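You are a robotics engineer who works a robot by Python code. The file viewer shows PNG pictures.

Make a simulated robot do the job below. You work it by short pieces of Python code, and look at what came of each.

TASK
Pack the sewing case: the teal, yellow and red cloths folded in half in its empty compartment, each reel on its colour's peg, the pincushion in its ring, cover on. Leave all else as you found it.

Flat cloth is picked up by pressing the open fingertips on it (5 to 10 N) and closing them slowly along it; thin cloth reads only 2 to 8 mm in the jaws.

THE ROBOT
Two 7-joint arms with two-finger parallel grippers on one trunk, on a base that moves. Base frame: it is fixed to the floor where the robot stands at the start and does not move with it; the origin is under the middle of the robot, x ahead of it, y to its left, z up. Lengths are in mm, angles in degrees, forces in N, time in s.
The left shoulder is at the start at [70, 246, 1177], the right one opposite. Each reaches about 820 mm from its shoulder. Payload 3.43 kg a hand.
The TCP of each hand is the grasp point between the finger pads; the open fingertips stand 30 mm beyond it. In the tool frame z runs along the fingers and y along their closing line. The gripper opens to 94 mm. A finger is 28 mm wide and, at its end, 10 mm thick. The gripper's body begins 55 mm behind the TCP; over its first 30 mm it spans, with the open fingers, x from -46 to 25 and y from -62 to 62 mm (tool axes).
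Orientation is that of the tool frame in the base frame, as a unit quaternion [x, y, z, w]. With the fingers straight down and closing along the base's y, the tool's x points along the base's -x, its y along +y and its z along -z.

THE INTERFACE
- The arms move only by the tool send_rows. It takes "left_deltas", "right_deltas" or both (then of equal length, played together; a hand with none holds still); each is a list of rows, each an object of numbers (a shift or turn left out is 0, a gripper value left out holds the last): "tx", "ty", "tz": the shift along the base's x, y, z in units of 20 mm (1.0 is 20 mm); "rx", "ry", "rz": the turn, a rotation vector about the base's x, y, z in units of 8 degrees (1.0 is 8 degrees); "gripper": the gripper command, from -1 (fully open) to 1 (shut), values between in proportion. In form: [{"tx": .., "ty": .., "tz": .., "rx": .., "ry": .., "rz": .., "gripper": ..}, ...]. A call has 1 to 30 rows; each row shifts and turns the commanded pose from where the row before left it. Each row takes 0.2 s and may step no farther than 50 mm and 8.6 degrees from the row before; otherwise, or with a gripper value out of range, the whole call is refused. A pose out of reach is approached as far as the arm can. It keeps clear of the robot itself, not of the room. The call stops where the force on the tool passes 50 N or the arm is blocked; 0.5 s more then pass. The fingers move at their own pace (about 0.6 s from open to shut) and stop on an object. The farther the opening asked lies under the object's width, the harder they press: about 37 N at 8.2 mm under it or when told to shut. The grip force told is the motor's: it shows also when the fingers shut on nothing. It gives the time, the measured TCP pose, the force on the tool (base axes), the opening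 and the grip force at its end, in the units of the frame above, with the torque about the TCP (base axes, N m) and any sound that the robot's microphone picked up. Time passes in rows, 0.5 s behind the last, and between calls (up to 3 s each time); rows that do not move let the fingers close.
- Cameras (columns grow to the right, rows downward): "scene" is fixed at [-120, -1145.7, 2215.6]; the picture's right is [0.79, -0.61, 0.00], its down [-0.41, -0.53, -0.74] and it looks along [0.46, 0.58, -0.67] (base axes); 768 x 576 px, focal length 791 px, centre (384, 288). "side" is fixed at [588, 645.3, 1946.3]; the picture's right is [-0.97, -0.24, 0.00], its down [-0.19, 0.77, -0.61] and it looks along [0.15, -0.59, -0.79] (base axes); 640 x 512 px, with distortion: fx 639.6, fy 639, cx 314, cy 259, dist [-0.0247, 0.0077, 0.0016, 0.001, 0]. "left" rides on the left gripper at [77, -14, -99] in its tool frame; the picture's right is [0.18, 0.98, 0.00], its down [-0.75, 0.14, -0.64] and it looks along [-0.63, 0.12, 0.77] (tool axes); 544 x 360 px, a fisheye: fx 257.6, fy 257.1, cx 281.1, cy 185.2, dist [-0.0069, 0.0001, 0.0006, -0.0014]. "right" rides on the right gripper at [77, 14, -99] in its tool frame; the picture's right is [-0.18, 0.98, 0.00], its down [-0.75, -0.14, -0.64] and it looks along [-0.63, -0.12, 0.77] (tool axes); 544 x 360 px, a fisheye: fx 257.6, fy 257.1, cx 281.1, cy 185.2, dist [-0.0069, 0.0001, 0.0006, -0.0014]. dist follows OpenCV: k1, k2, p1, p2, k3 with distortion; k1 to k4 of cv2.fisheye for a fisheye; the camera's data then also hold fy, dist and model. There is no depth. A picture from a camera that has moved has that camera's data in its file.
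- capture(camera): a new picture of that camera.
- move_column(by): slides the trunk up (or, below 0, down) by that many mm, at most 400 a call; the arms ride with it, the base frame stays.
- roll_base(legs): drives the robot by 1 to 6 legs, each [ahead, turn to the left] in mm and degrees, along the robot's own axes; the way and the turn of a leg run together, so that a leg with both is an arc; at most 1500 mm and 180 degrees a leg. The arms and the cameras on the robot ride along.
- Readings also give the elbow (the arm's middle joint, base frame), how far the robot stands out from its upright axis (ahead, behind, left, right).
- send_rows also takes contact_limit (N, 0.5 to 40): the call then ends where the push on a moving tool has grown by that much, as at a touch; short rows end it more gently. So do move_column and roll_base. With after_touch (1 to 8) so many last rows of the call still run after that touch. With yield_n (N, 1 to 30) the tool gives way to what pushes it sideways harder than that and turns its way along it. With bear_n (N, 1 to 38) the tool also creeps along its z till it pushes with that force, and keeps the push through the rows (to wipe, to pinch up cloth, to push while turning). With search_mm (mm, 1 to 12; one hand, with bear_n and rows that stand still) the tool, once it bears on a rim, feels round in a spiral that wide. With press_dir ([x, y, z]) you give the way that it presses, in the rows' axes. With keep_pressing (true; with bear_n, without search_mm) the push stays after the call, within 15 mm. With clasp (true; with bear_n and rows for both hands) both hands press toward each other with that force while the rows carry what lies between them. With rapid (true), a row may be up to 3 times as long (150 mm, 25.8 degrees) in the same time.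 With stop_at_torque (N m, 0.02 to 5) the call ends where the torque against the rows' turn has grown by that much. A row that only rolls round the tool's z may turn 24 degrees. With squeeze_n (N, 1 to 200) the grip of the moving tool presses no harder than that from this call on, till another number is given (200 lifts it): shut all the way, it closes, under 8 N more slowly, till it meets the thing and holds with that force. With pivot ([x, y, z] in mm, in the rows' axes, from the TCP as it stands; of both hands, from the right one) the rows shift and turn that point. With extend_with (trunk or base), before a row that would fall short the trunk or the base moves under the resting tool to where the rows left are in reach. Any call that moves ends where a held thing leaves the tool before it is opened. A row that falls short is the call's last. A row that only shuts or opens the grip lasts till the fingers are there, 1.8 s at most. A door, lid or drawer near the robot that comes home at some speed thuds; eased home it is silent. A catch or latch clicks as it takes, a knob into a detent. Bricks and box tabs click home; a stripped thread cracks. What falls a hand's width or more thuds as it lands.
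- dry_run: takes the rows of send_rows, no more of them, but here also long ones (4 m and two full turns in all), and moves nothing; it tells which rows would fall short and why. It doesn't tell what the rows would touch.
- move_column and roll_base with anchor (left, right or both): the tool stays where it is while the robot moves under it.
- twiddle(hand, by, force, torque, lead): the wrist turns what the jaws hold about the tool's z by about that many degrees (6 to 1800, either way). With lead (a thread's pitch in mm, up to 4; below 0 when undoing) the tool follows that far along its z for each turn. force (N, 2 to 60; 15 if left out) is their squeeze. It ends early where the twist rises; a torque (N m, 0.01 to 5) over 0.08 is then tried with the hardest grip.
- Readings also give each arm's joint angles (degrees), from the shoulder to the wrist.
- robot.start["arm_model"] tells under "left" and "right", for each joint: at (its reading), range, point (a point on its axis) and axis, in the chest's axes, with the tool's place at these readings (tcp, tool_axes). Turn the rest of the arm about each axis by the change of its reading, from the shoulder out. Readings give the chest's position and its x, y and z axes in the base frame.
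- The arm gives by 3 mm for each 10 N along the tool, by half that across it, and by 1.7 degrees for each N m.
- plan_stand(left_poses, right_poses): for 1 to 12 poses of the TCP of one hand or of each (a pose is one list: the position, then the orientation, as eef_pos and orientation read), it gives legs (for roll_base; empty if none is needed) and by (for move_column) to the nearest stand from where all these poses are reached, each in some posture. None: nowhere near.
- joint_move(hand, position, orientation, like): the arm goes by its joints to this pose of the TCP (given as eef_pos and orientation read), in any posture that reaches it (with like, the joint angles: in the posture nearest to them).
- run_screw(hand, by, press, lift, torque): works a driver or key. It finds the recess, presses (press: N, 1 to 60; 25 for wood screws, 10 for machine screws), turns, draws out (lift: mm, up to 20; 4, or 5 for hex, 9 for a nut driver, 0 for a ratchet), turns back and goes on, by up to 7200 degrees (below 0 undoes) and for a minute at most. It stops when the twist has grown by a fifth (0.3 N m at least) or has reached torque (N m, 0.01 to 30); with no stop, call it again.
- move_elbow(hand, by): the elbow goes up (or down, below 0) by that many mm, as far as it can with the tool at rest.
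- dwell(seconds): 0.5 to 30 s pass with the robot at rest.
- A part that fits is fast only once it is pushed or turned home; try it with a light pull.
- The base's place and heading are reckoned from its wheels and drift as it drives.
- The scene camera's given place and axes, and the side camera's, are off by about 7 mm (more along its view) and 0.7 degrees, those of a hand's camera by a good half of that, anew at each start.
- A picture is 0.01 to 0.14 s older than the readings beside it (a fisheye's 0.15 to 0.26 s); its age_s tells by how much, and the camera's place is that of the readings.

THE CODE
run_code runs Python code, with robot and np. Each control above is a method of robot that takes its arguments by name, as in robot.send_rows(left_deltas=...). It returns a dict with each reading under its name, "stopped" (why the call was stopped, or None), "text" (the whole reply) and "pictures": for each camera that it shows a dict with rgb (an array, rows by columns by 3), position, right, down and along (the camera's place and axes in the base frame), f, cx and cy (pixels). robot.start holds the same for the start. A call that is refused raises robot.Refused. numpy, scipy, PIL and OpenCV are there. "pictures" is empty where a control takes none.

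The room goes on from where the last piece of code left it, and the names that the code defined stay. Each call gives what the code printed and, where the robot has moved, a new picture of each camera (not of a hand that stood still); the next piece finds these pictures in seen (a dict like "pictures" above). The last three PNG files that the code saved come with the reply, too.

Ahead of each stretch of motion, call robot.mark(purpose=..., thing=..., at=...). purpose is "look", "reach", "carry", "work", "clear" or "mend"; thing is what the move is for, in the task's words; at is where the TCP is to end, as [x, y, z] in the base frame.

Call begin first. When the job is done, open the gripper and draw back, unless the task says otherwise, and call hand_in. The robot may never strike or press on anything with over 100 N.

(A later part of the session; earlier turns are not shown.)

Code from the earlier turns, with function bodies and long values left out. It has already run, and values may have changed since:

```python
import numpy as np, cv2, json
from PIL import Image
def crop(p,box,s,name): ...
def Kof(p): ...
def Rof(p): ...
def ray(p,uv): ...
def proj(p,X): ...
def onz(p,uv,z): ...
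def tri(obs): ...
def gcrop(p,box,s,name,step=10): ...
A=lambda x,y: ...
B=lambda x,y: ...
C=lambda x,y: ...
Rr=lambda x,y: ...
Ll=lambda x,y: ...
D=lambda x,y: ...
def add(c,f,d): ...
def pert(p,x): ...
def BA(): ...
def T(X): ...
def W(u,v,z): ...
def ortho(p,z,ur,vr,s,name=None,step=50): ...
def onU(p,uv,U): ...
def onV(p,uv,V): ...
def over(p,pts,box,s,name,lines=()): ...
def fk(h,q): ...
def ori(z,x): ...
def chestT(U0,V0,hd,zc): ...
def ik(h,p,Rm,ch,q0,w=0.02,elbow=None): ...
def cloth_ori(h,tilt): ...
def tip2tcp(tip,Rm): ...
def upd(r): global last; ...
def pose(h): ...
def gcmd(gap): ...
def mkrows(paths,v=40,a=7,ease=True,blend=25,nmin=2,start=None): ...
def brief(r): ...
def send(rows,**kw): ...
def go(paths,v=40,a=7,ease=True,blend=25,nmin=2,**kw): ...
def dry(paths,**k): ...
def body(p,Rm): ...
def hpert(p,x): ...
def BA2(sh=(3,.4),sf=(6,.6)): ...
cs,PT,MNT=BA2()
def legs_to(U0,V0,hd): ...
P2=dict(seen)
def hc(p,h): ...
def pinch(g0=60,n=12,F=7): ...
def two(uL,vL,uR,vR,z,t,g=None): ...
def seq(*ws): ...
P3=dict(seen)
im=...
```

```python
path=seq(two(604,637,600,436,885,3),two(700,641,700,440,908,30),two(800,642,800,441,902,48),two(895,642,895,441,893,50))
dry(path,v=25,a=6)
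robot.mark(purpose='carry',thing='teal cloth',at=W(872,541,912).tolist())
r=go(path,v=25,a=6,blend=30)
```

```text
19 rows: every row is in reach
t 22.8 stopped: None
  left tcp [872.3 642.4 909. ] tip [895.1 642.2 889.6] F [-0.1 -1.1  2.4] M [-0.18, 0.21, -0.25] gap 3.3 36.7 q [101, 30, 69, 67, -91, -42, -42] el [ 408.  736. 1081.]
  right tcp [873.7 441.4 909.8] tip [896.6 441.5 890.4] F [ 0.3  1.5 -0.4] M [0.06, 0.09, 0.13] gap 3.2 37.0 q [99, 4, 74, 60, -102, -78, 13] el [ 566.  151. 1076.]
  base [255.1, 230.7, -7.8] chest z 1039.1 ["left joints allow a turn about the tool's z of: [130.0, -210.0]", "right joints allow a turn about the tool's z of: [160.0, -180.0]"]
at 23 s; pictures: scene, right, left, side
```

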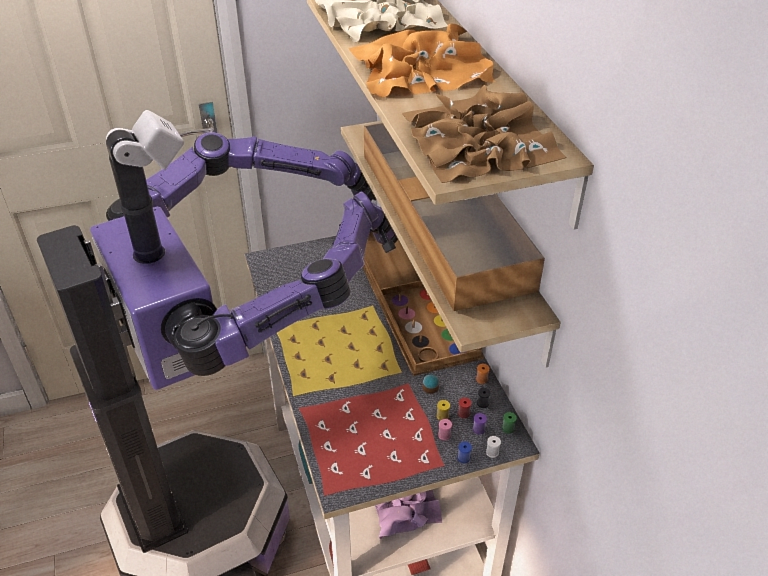

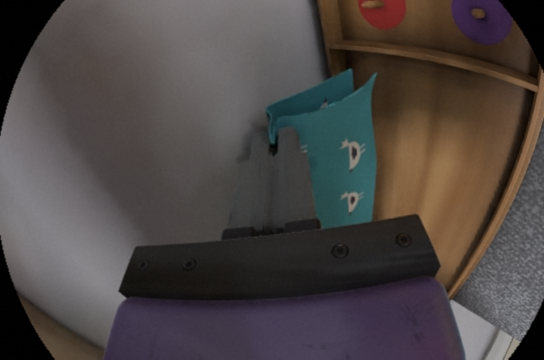

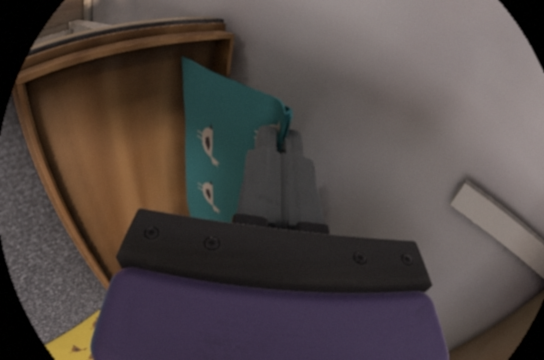

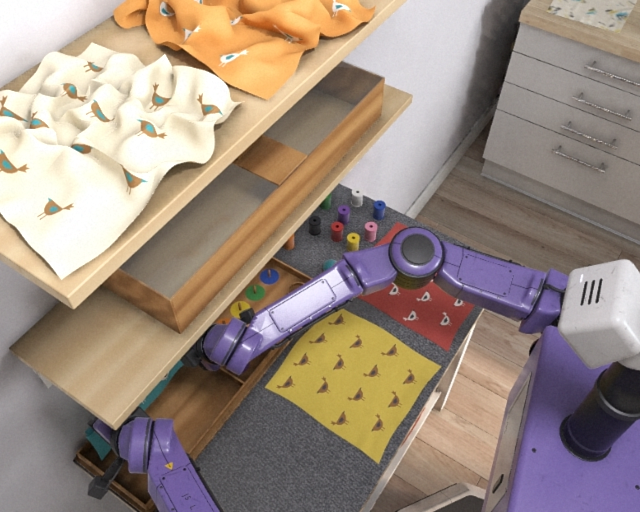

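```python
P4=dict(seen)
gcrop(P4['right'],(240,20,440,240),5,'a.png')
gcrop(P4['left'],(140,10,340,230),5,'b.png')
gcrop(P4['side'],(60,330,260,512),5,'c.png')
pr,pl=hc(P4['right'],'right'),hc(P4['left'],'left')
for V in (415,425,435): print(V,T(onV(pr,(352,70),V)),T(onV(pr,(376,73),V)))
for V in (660,670,678): print(V,T(onV(pl,(183,57),V)))
print(T(onz(pr,(341,42),781)),T(onz(pr,(535,85),781)),T(onz(pl,(228,36),781)),T(onz(pl,(22,84),781)))
```

```text
415 [900.8 415.  807.4] [881.3 415.  805.2]
425 [921.4 425.  779.7] [898.4 425.  777.1]
435 [942. 435. 752.] [915.5 435.  749. ]
660 [927. 660. 731.]
670 [906.1 670.  766.1]
678 [889.3 678.  794.3]
[928.9 399.5 781. ] [773.5 401.  781. ] [942.4 689.8 781. ] [770.8 685.6 781. ]
at 23 s; pictures: a.png, b.png, c.png
```

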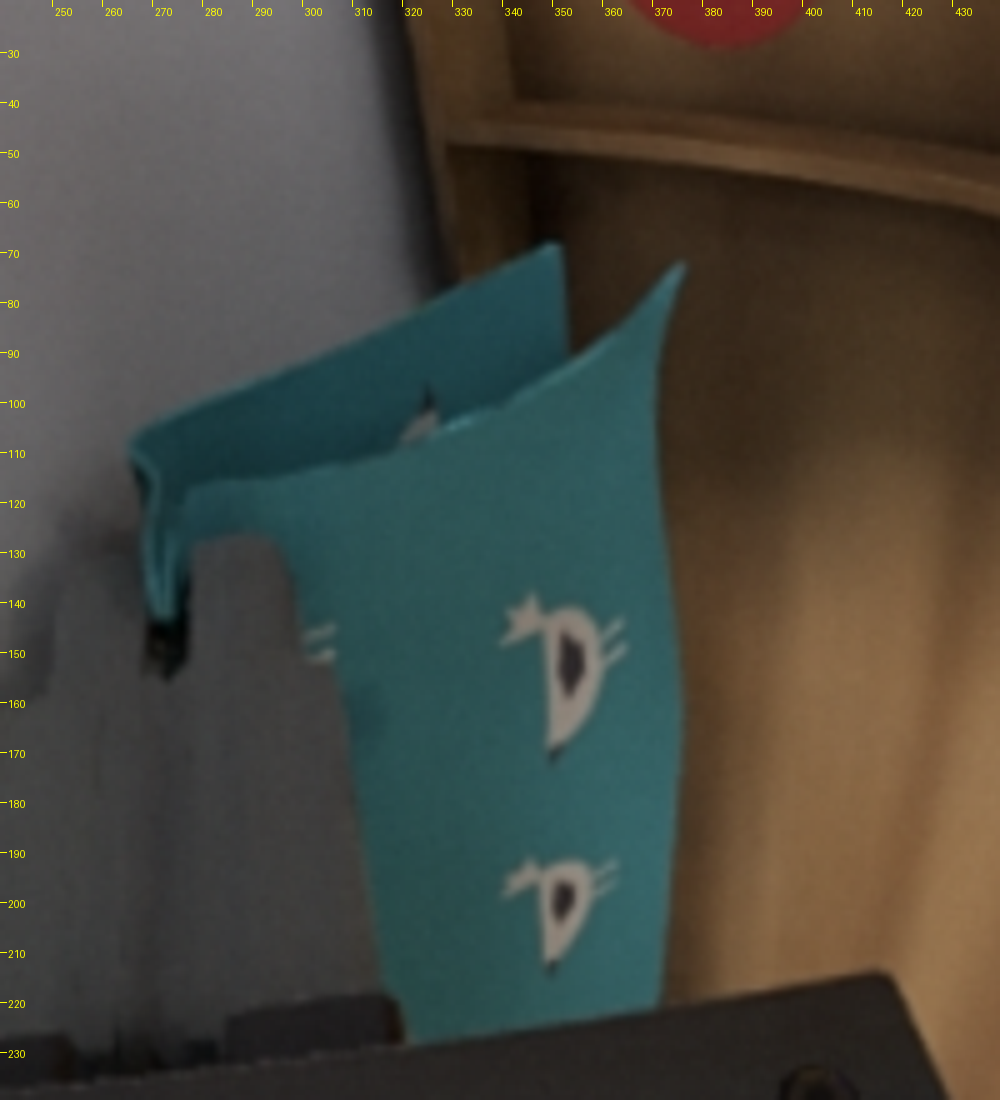

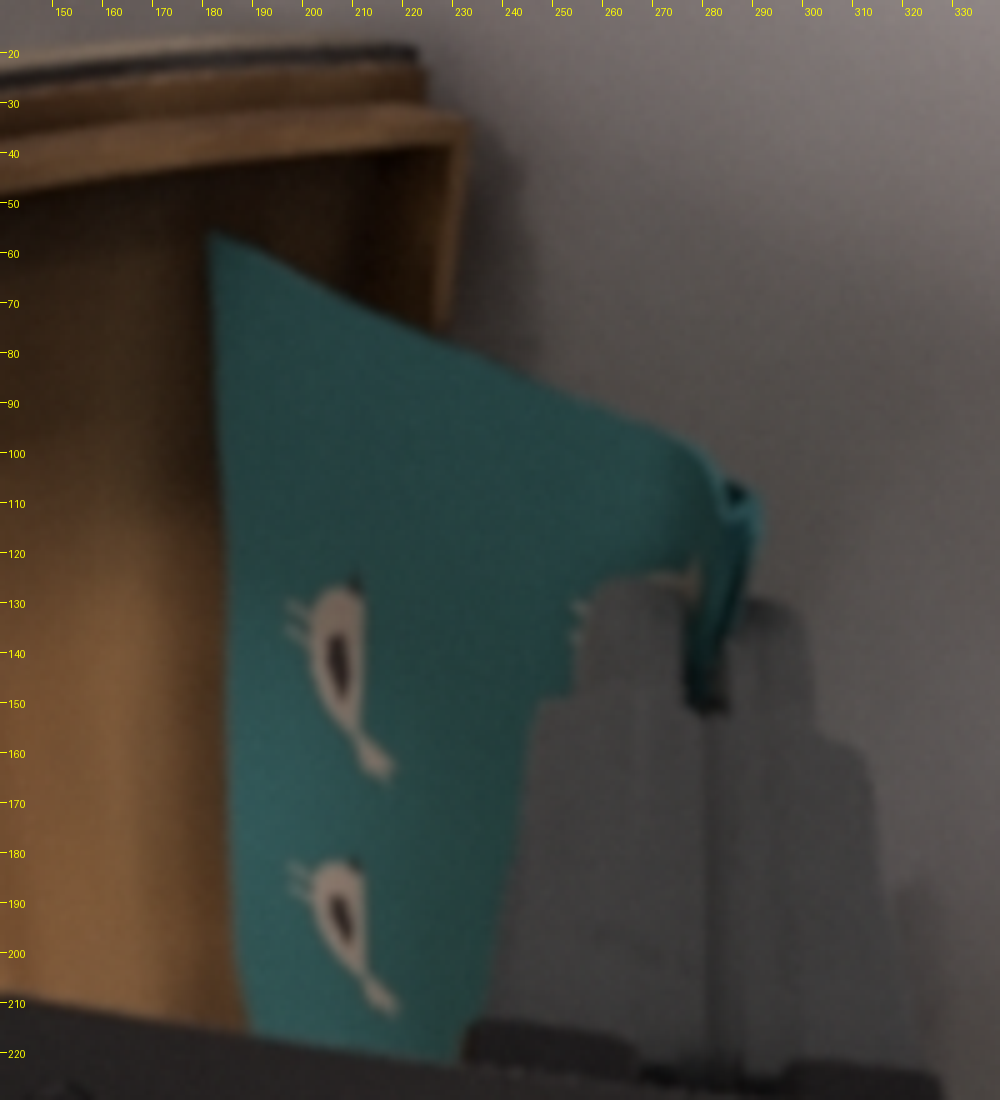

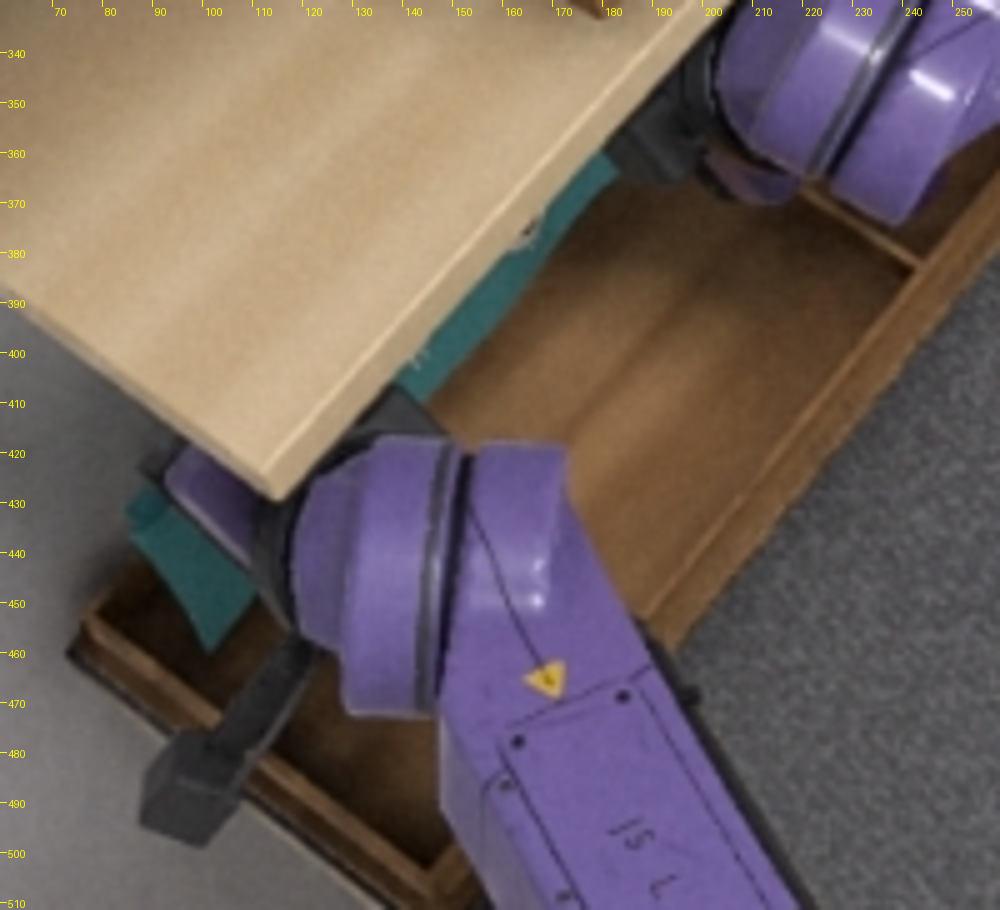

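```python
robot.mark(purpose='carry',thing='teal cloth',at=W(792,541,801).tolist())
path=seq(two(912,642,912,441,875,50),two(888,642,888,441,867,50),two(854,642,854,441,834,48),two(822,642,822,441,794,45),two(812,642,812,441,780,45))
r=go(path,v=12,a=4,blend=6)
```

```text
t 26.4 stopped: None
  left tcp [791.1 641.9 800.9] tip [812.5 642.  779.9] F [ 0.5 -1.   2.1] M [-0.2, 0.19, -0.25] gap 3.3 36.3 q [98, 40, 62, 87, -114, -39, -20] el [ 375.  776. 1060.]
  right tcp [790.6 440.8 800.8] tip [811.9 440.9 779.7] F [0.5 1.9 0.2] M [0.06, 0.07, 0.1] gap 3.2 37.0 q [93, 7, 68, 77, -107, -81, 31] el [ 572.  135. 1047.]
  base [255.1, 230.7, -7.8] chest z 1041.0 ["left joints allow a turn about the tool's z of: [230.0, -210.0]", "right joints allow a turn about the tool's z of: [180.0, -200.0]"]
at 26 s; pictures: scene, right, left, side
```

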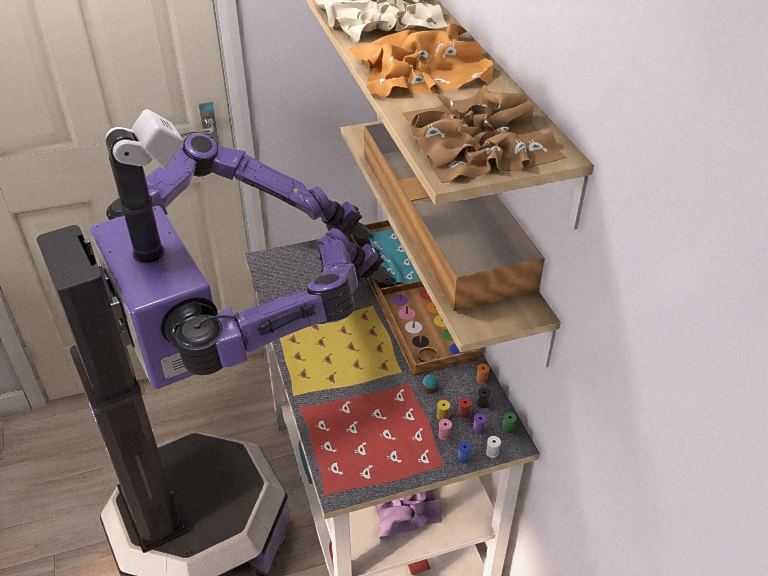

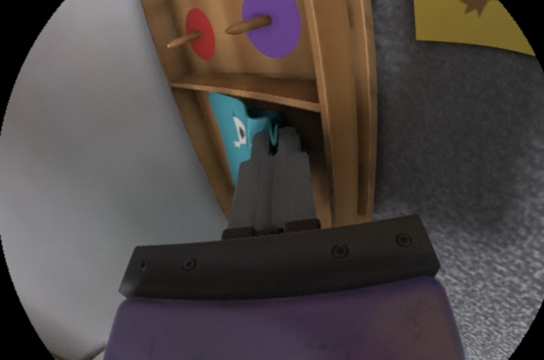

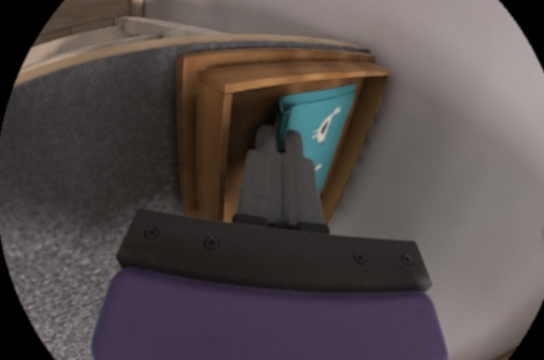

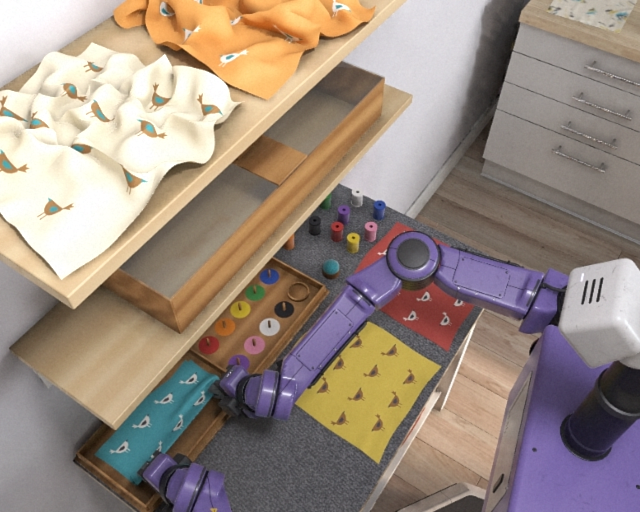

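```python
P5=dict(seen)
ortho(cs['sd'],764,(730,960),(380,720),3.6,'a.png',step=20)
im=np.vstack([cv2.resize(P5[h]['rgb'][50:200,170:400],None,fx=4,fy=4,interpolation=cv2.INTER_CUBIC) for h in('right','left')]); Image.fromarray(im).save('c.png')
```

```text
at 26 s; pictures: a.png, c.png
```

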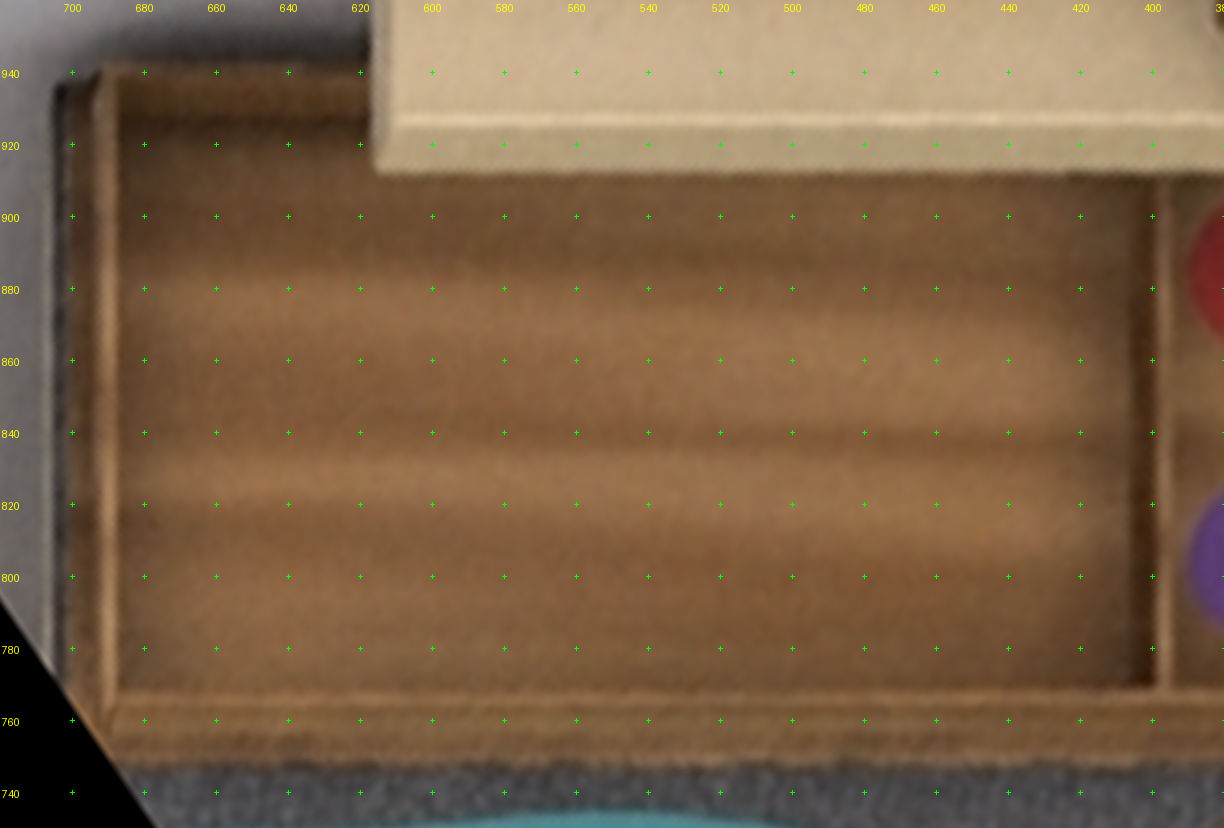

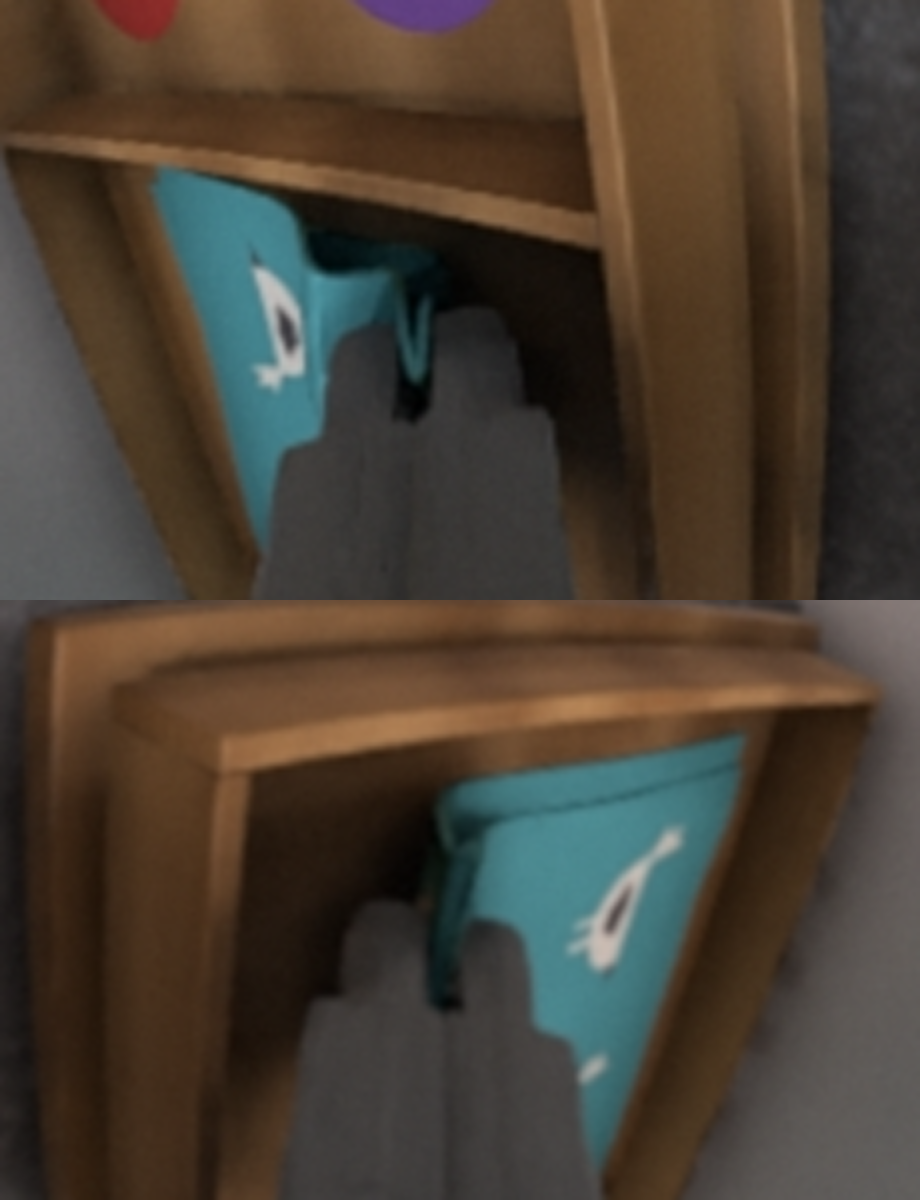

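```python
def fx(name,P=None):
    P=P or seen; q=dict(cs['sd' if name=='side' else 'sc']); q['rgb']=P[name]['rgb']; return q
ortho(fx('side',P5),764,(730,960),(380,720),3.6,'a.png',step=20);
```

```text
at 26 s; pictures: a.png
```

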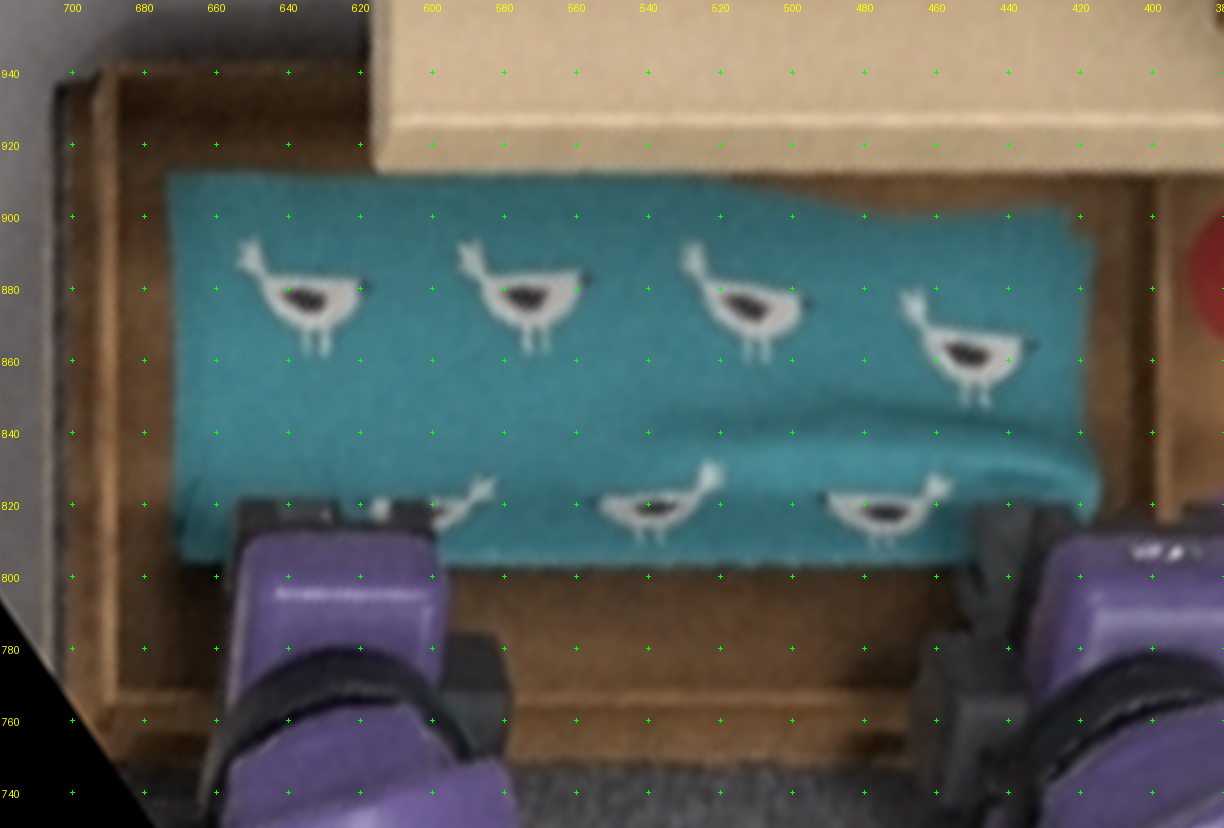

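```python
robot.mark(purpose='carry',thing='teal cloth',at=W(782,541,804).tolist())
rows=mkrows(seq(two(804,642,802,441,783,45)),v=6)
for k in rows: rows[k]+= [{'gripper':gcmd(16)},{'tx':0.}]
send(rows)
robot.mark(purpose='clear',thing='teal cloth',at=W(745,541,845).tolist())
go(seq(two(786,642,784,441,797,45),two(765,642,764,441,822,45)),v=12,blend=5)
robot.mark(purpose='reach',thing='yellow cloth',at=W(602,246,860).tolist())
r=go(seq(two(690,560,688,359,860,25,35),two(604,346.5,600,145.5,830,0,60)),v=40,blend=40)
```

```text
t 27.8 stopped: None
  left tcp [783.9 643.  805.2] tip [805.1 643.1 784. ] F [3.4 0.8 3.7] M [-0.13, 0.13, -0.24] gap 15.8 0.1 q [99, 42, 61, 89, -113, -40, -20] el [ 370.  781. 1063.]
  right tcp [782.2 440.4 806.1] tip [803.3 440.1 784.8] F [ 3.1 -0.7  3.5] M [0.08, -0.02, 0.03] gap 15.6 0.1 q [94, 7, 68, 78, -105, -84, 33] el [ 572.  135. 1052.]
  base [255.2, 230.7, -7.8] chest z 1041.0 ["left joints allow a turn about the tool's z of: [230.0, -200.0]", "right joints allow a turn about the tool's z of: [180.0, -200.0]"]
t 29.6 stopped: None
  left tcp [743.  641.2 842.1] tip [764.2 641.1 820.9] F [0.6 1.2 1.8] M [-0.14, 0.13, -0.2] gap 16.3 0.1 q [104, 50, 62, 102, -112, -47, -18] el [ 334.  806. 1078.]
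  right tcp [741.9 441.7 841.5] tip [763.1 441.8 820.2] F [ 0.8 -1.  -0.6] M [0.07, 0.05, 0.09] gap 16.2 0.0 q [99, 10, 70, 89, -100, -91, 39] el [ 571.  123. 1076.]
  base [255.1, 230.7, -7.8] chest z 1040.1 ["left joints allow a turn about the tool's z of: [230.0, -200.0]", "right joints allow a turn about the tool's z of: [180.0, -210.0]"]
t 32.2 stopped: None
  left tcp [603.7 346.7 860.2] tip [603.7 346.7 830.2] F [-0.2  0.2  0.1] M [-0.06, -0.02, 0.01] gap 59.7 0.2 q [113, 6, 68, 92, -42, -85, 0] el [ 443.  626. 1144.]
  right tcp [599.4 145.1 860.3] tip [599.5 145.2 830.3] F [0.1 0.6 0.3] M [-0.08, 0.02, 0.01] gap 60.4 0.0 q [109, 73, 72, 130, -53, -104, 12] el [ 451. -156. 1067.]
  base [255.1, 230.7, -7.8] chest z 1039.9 ["left joints allow a turn about the tool's z of: [210.0, -160.0]", "right joints allow a turn about the tool's z of: [160.0, -190.0]"]
at 32 s; pictures: scene, right, left, side
```

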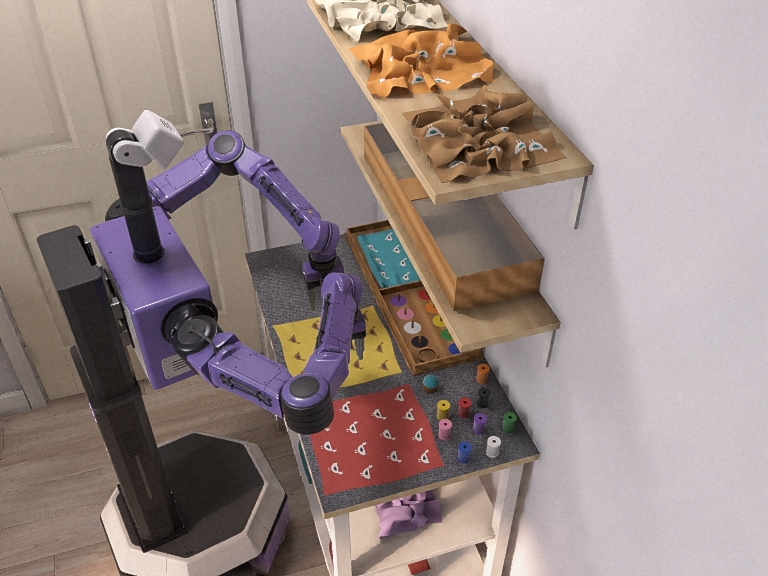

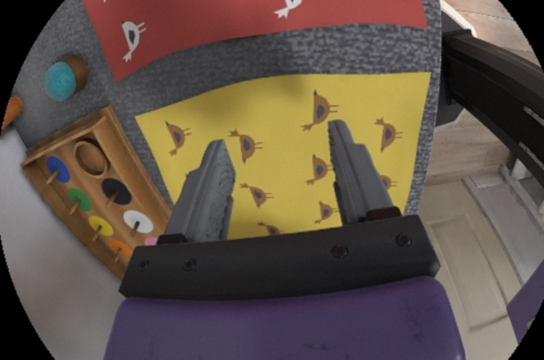

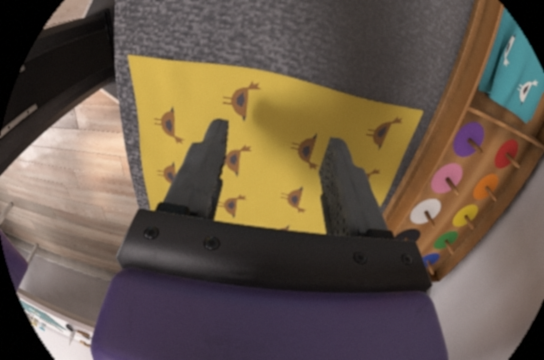

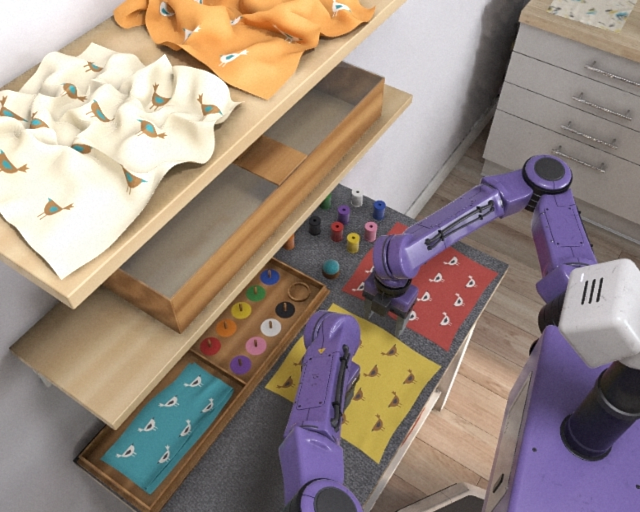

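```python
P6=dict(seen)
a=ortho(fx('side',P6),764,(730,960),(90,720),2.2,'a.png',step=20)
b=ortho(cs['sd'],764,(730,960),(90,720),2.2,'b.png',step=20)
Image.fromarray(np.vstack([np.array(Image.open('a.png')),np.array(Image.open('b.png'))])).save('a.png')
ortho(hc(P6['right'],'right'),754,(430,780),(70,270),2.5,'c.png')
ortho(hc(P6['left'],'left'),754,(430,780),(230,430),2.5,'b.png')
Image.fromarray(np.hstack([np.array(Image.open('b.png')),np.array(Image.open('c.png'))])).save('b.png')
crop(P6['scene'],(335,210,435,310),9,'c.png')
```

```text
at 32 s; pictures: a.png, b.png, c.png
```

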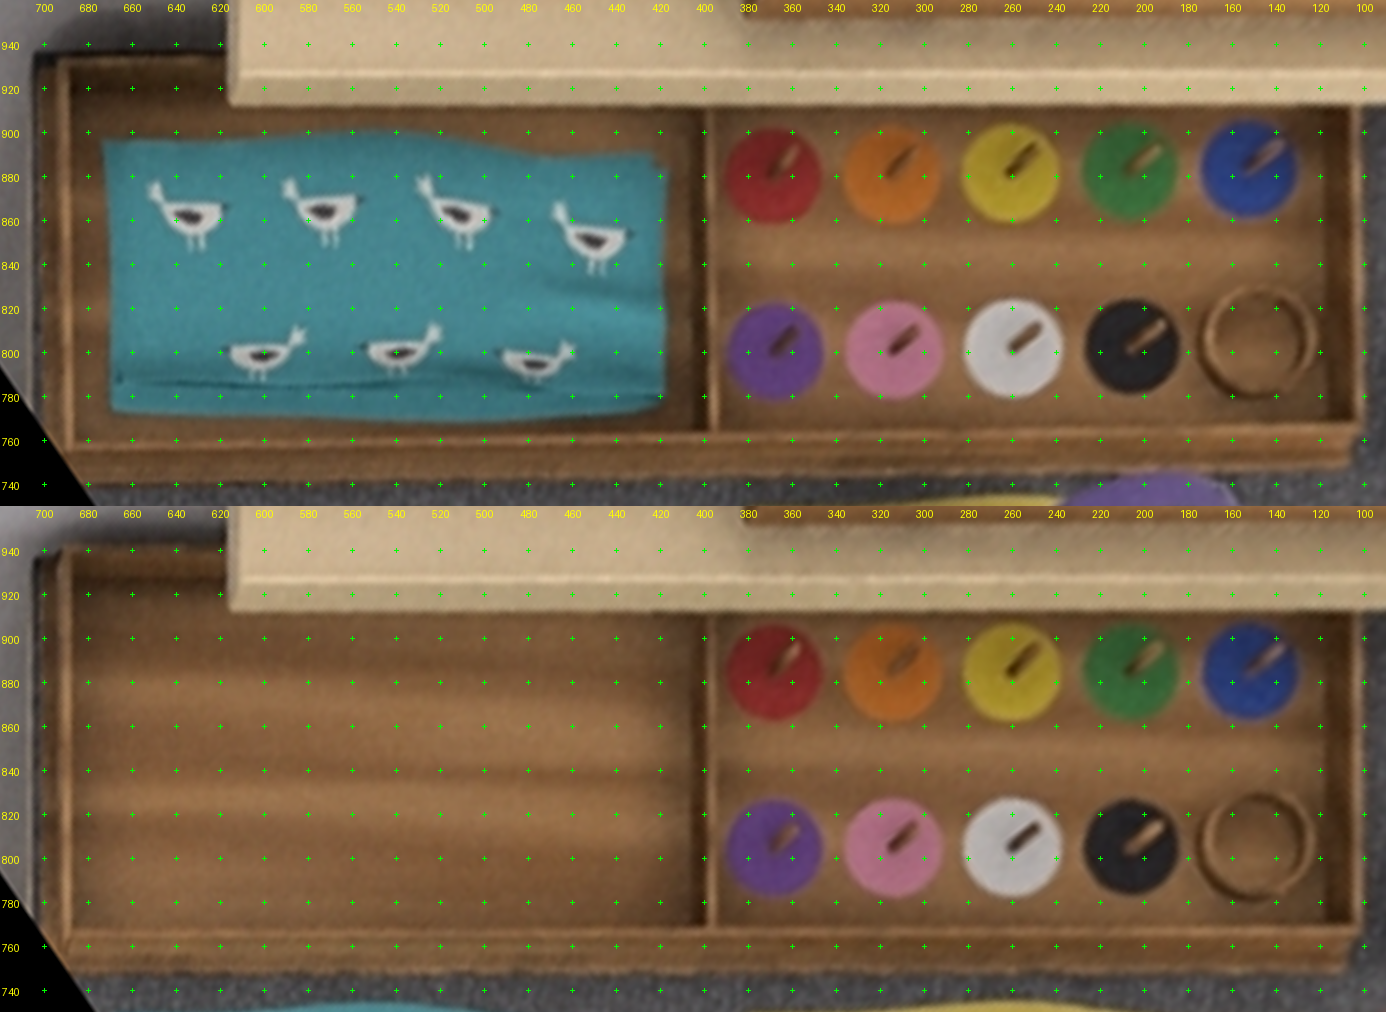

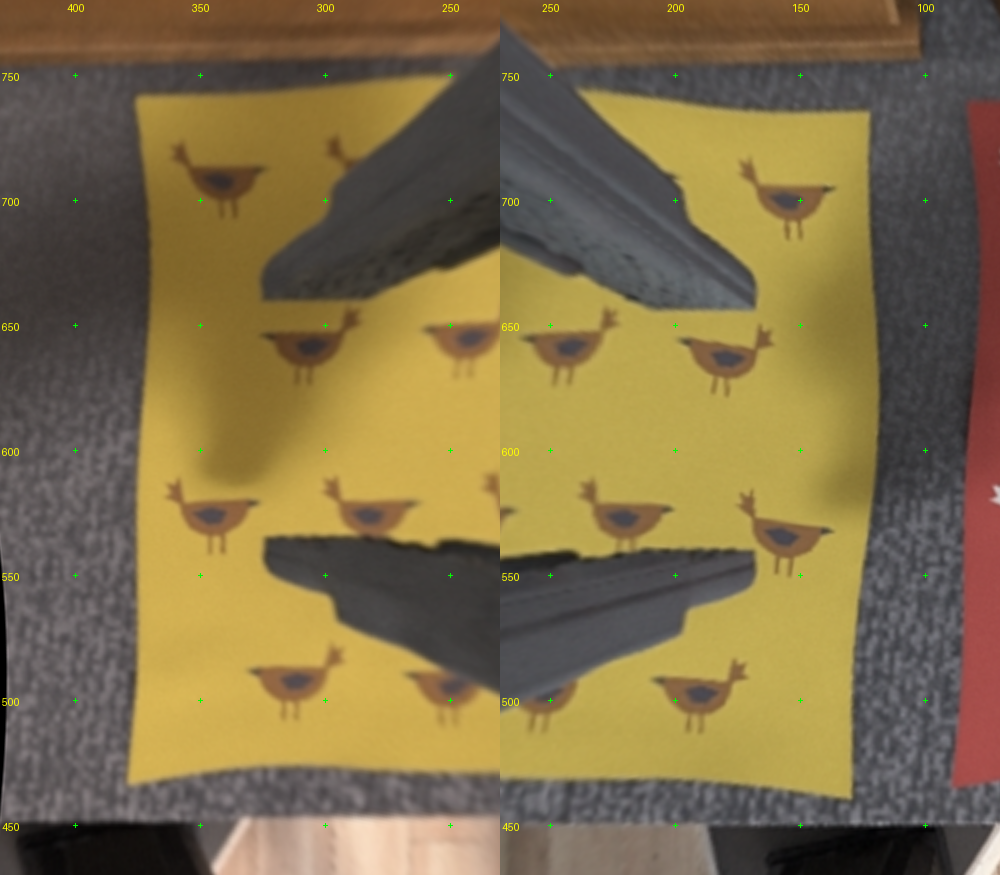

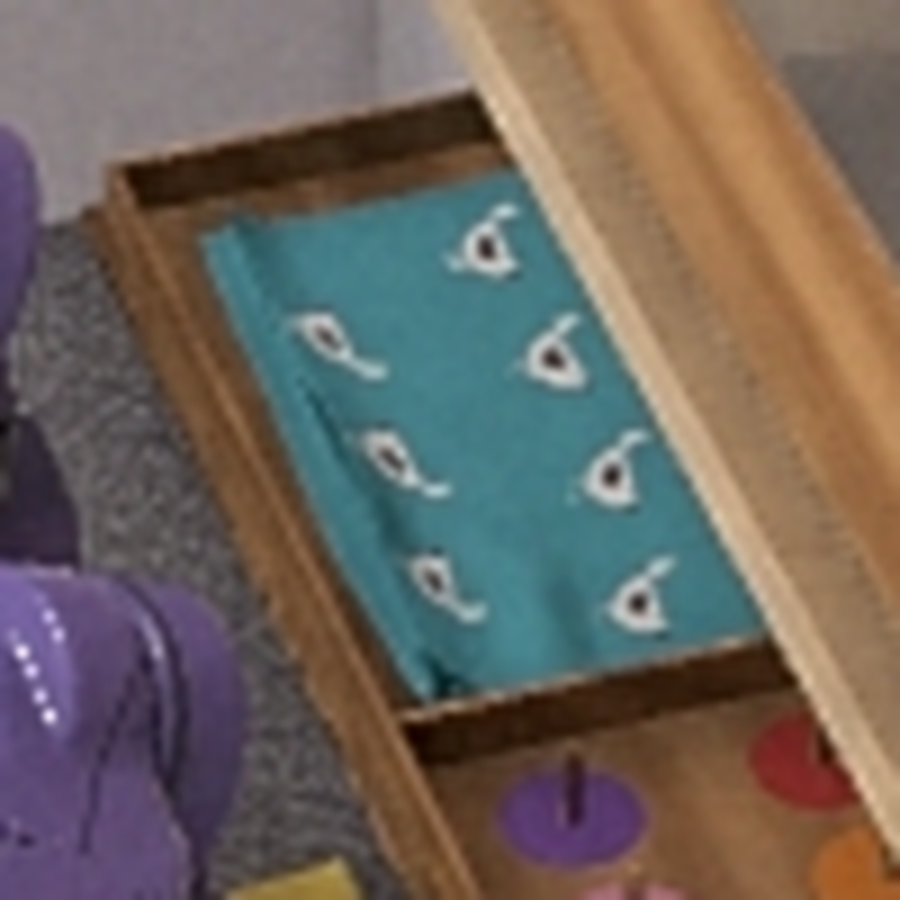

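```python
robot.mark(purpose='reach',thing='yellow cloth',at=W(602,246,793).tolist())
go(seq(two(604,347,600,145.5,763.5,0)),v=25)
robot.mark(purpose='work',thing='yellow cloth',at=W(602,246,791).tolist())
r=pinch()
```

```text
t 33.8 stopped: None
  left tcp [604.4 346.5 793.9] tip [604.4 346.6 763.9] F [ 0.2  0.2 -0.2] M [-0.06, 0.04, 0.02] gap 59.7 0.0 q [106, 4, 64, 91, -50, -79, -1] el [ 455.  619. 1109.]
  right tcp [600.2 145.6 793.3] tip [600.2 145.6 763.3] F [-0.7  0.1  0.1] M [-0.01, -0.08, 0.0] gap 60.4 0.0 q [101, 71, 68, 129, -66, -94, 8] el [ 459. -152. 1052.]
  base [255.1, 230.7, -7.8] chest z 1040.0 ["left joints allow a turn about the tool's z of: [190.0, -170.0]", "right joints allow a turn about the tool's z of: [270.0, -180.0]"]
t 42.3 stopped: None
  left tcp [603.6 346.5 791.4] tip [603.7 346.6 761.4] F [ 0.7 -2.3  6.7] M [-0.09, 0.0, 0.02] gap 3.3 36.7 q [106, 4, 64, 91, -51, -78, -1] el [ 455.  620. 1110.]
  right tcp [599.1 146.  791.2] tip [599.3 146.1 761.2] F [0.7 2.6 7.1] M [0.03, -0.05, 0.0] gap 4.6 4.6 q [101, 71, 67, 129, -67, -93, 8] el [ 459. -152. 1052.]
  base [255.1, 230.7, -7.8] chest z 1040.1 ["left joints allow a turn about the tool's z of: [190.0, -170.0]", "right joints allow a turn about the tool's z of: [170.0, -180.0]"]
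at 42 s; pictures: scene, right, left, side
```

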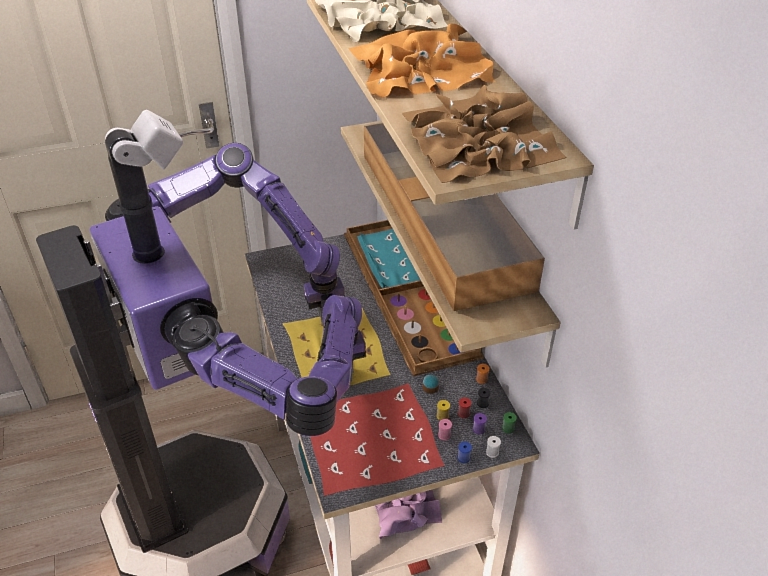

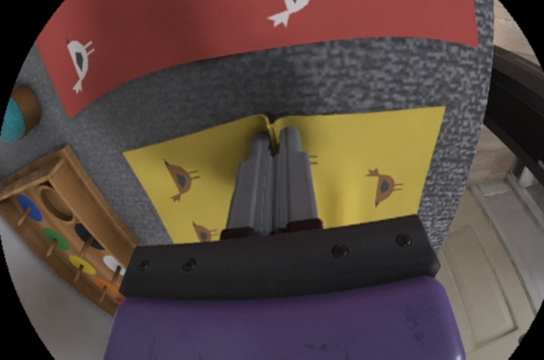

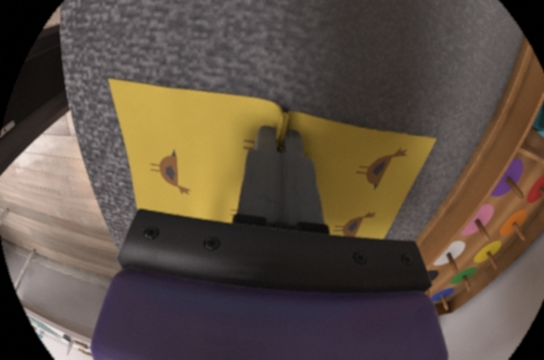

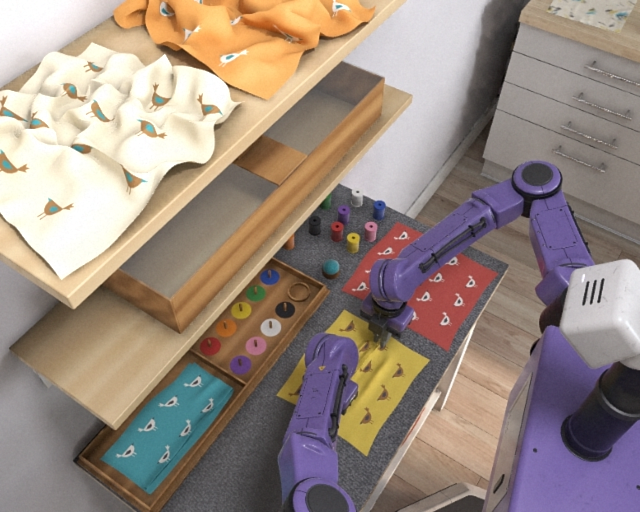

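```python
r=robot.capture(camera='right'); print(r['text'][:900])
```

```text
taken
at 42 s; pictures: none, as the robot has not moved
```

```python
r=send({'left_deltas':[{'gripper':1.0}],'right_deltas':[{'gripper':1.0}]})
if min(r['left_finger_force'],r['right_finger_force'])>25:
    path=seq(two(604,348,600,146,882,3),two(640,520,638,319,908,15),two(720,641,720,440,910,35),two(800,642,800,441,907,48),two(890,642,890,441,900,50))
    dry(path,v=30,a=6)
    robot.mark(purpose='carry',thing='yellow cloth',at=W(867,541,917).tolist())
    r=go(path,v=30,a=6,blend=30)
```

```text
t 42.6 stopped: None
  left tcp [603.6 346.5 791.4] tip [603.7 346.6 761.4] F [ 0.7 -2.2  6.6] M [-0.11, 0.0, 0.02] gap 3.3 37.2 q [106, 4, 64, 91, -51, -78, -1] el [ 455.  620. 1110.]
  right tcp [599.1 146.  791.2] tip [599.3 146.1 761.2] F [1.  2.6 7.1] M [0.02, -0.03, 0.0] gap 4.6 4.8 q [101, 71, 67, 129, -67, -93, 8] el [ 459. -152. 1052.]
  base [255.1, 230.7, -7.8] chest z 1040.1 ["left joints allow a turn about the tool's z of: [190.0, -170.0]", "right joints allow a turn about the tool's z of: [170.0, -180.0]"]
at 43 s; pictures: scene, side
```

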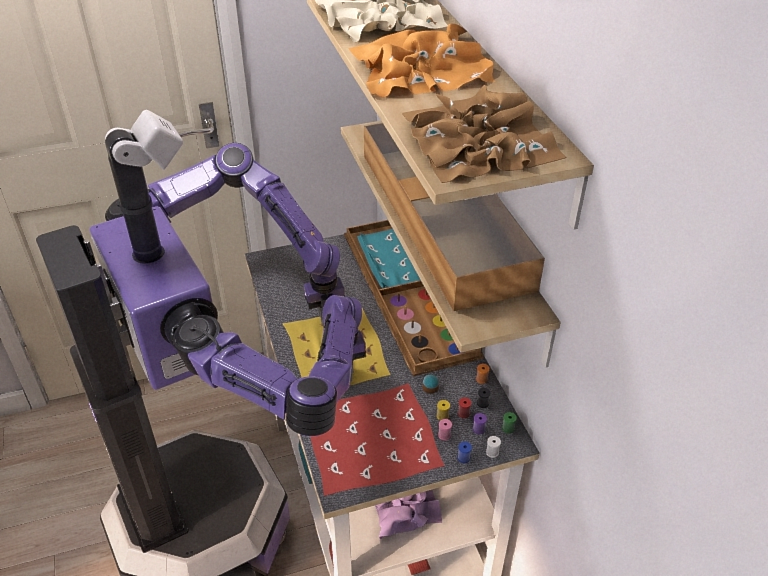

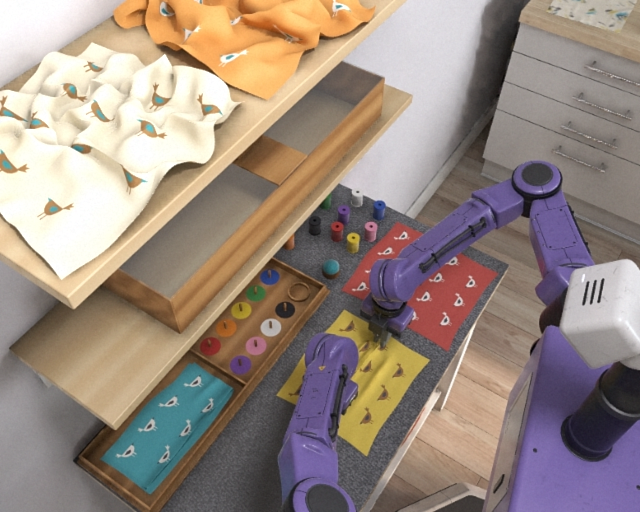

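```python
robot.mark(purpose='mend',thing='yellow cloth',at=W(599,146,791).tolist())
r=send({'right_deltas':[{'gripper':gcmd(10)},{'gripper':1.0},{'tx':0.}]})
if min(r['left_finger_force'],r['right_finger_force'])>25:
    path=seq(two(604,348,600,146,882,3),two(640,520,638,319,908,15),two(720,641,720,440,910,35),two(800,642,800,441,907,48),two(890,642,890,441,900,50))
    robot.mark(purpose='carry',thing='yellow cloth',at=W(867,541,917).tolist())
    r=go(path,v=30,a=6,blend=30)
```

```text
t 53.9 stopped: None
  left tcp [603.7 346.5 791.4] tip [603.9 346.5 761.4] F [ 0.1 -1.4  7.5] M [-0.08, 0.02, 0.02] gap 3.3 36.6 q [106, 4, 64, 91, -51, -78, -1] el [ 455.  620. 1110.]
  right tcp [599.4 145.8 791.8] tip [599.7 146.  761.8] F [-1.   1.   0.7] M [-0.04, -0.1, 0.0] gap 3.9 11.1 q [101, 71, 67, 129, -67, -93, 8] el [ 458. -152. 1052.]
  base [255.1, 230.7, -7.8] chest z 1040.0 ["right joints allow a turn about the tool's z of: [270.0, -180.0]"]
at 54 s; pictures: scene, side
```

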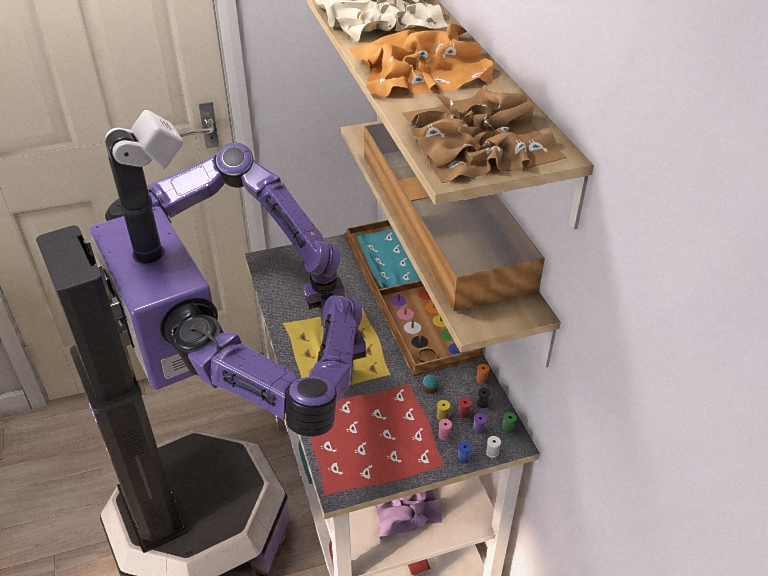

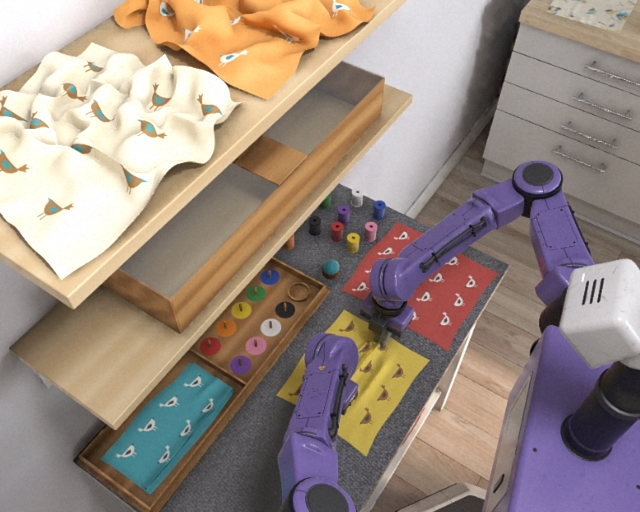

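```python
path=seq(two(604,348,600,146,882,3),two(640,520,638,319,908,15),two(720,641,720,440,910,35),two(800,642,800,441,907,48),two(890,642,890,441,900,50))
robot.mark(purpose='carry',thing='yellow cloth',at=W(867,541,917).tolist())
r=go(path,v=30,a=6,blend=30)
```

```text
t 59.0 stopped: None
  left tcp [867.3 642.6 914.9] tip [890.1 642.6 895.4] F [-0.1  1.4  1.8] M [-0.17, 0.16, -0.22] gap 3.3 37.3 q [101, 31, 71, 68, -93, -44, -41] el [ 405.  742. 1081.]
  right tcp [867.5 440.9 915.6] tip [890.3 440.6 896.1] F [-0.1 -0.8 -0.4] M [0.01, -0.01, 0.09] gap 3.9 11.5 q [101, 4, 71, 62, -99, -78, 14] el [ 564.  151. 1089.]
  base [255.1, 230.7, -7.8] chest z 1040.4 ["left joints allow a turn about the tool's z of: [130.0, -210.0]", "right joints allow a turn about the tool's z of: [160.0, -180.0]"]
at 59 s; pictures: scene, right, left, side
```

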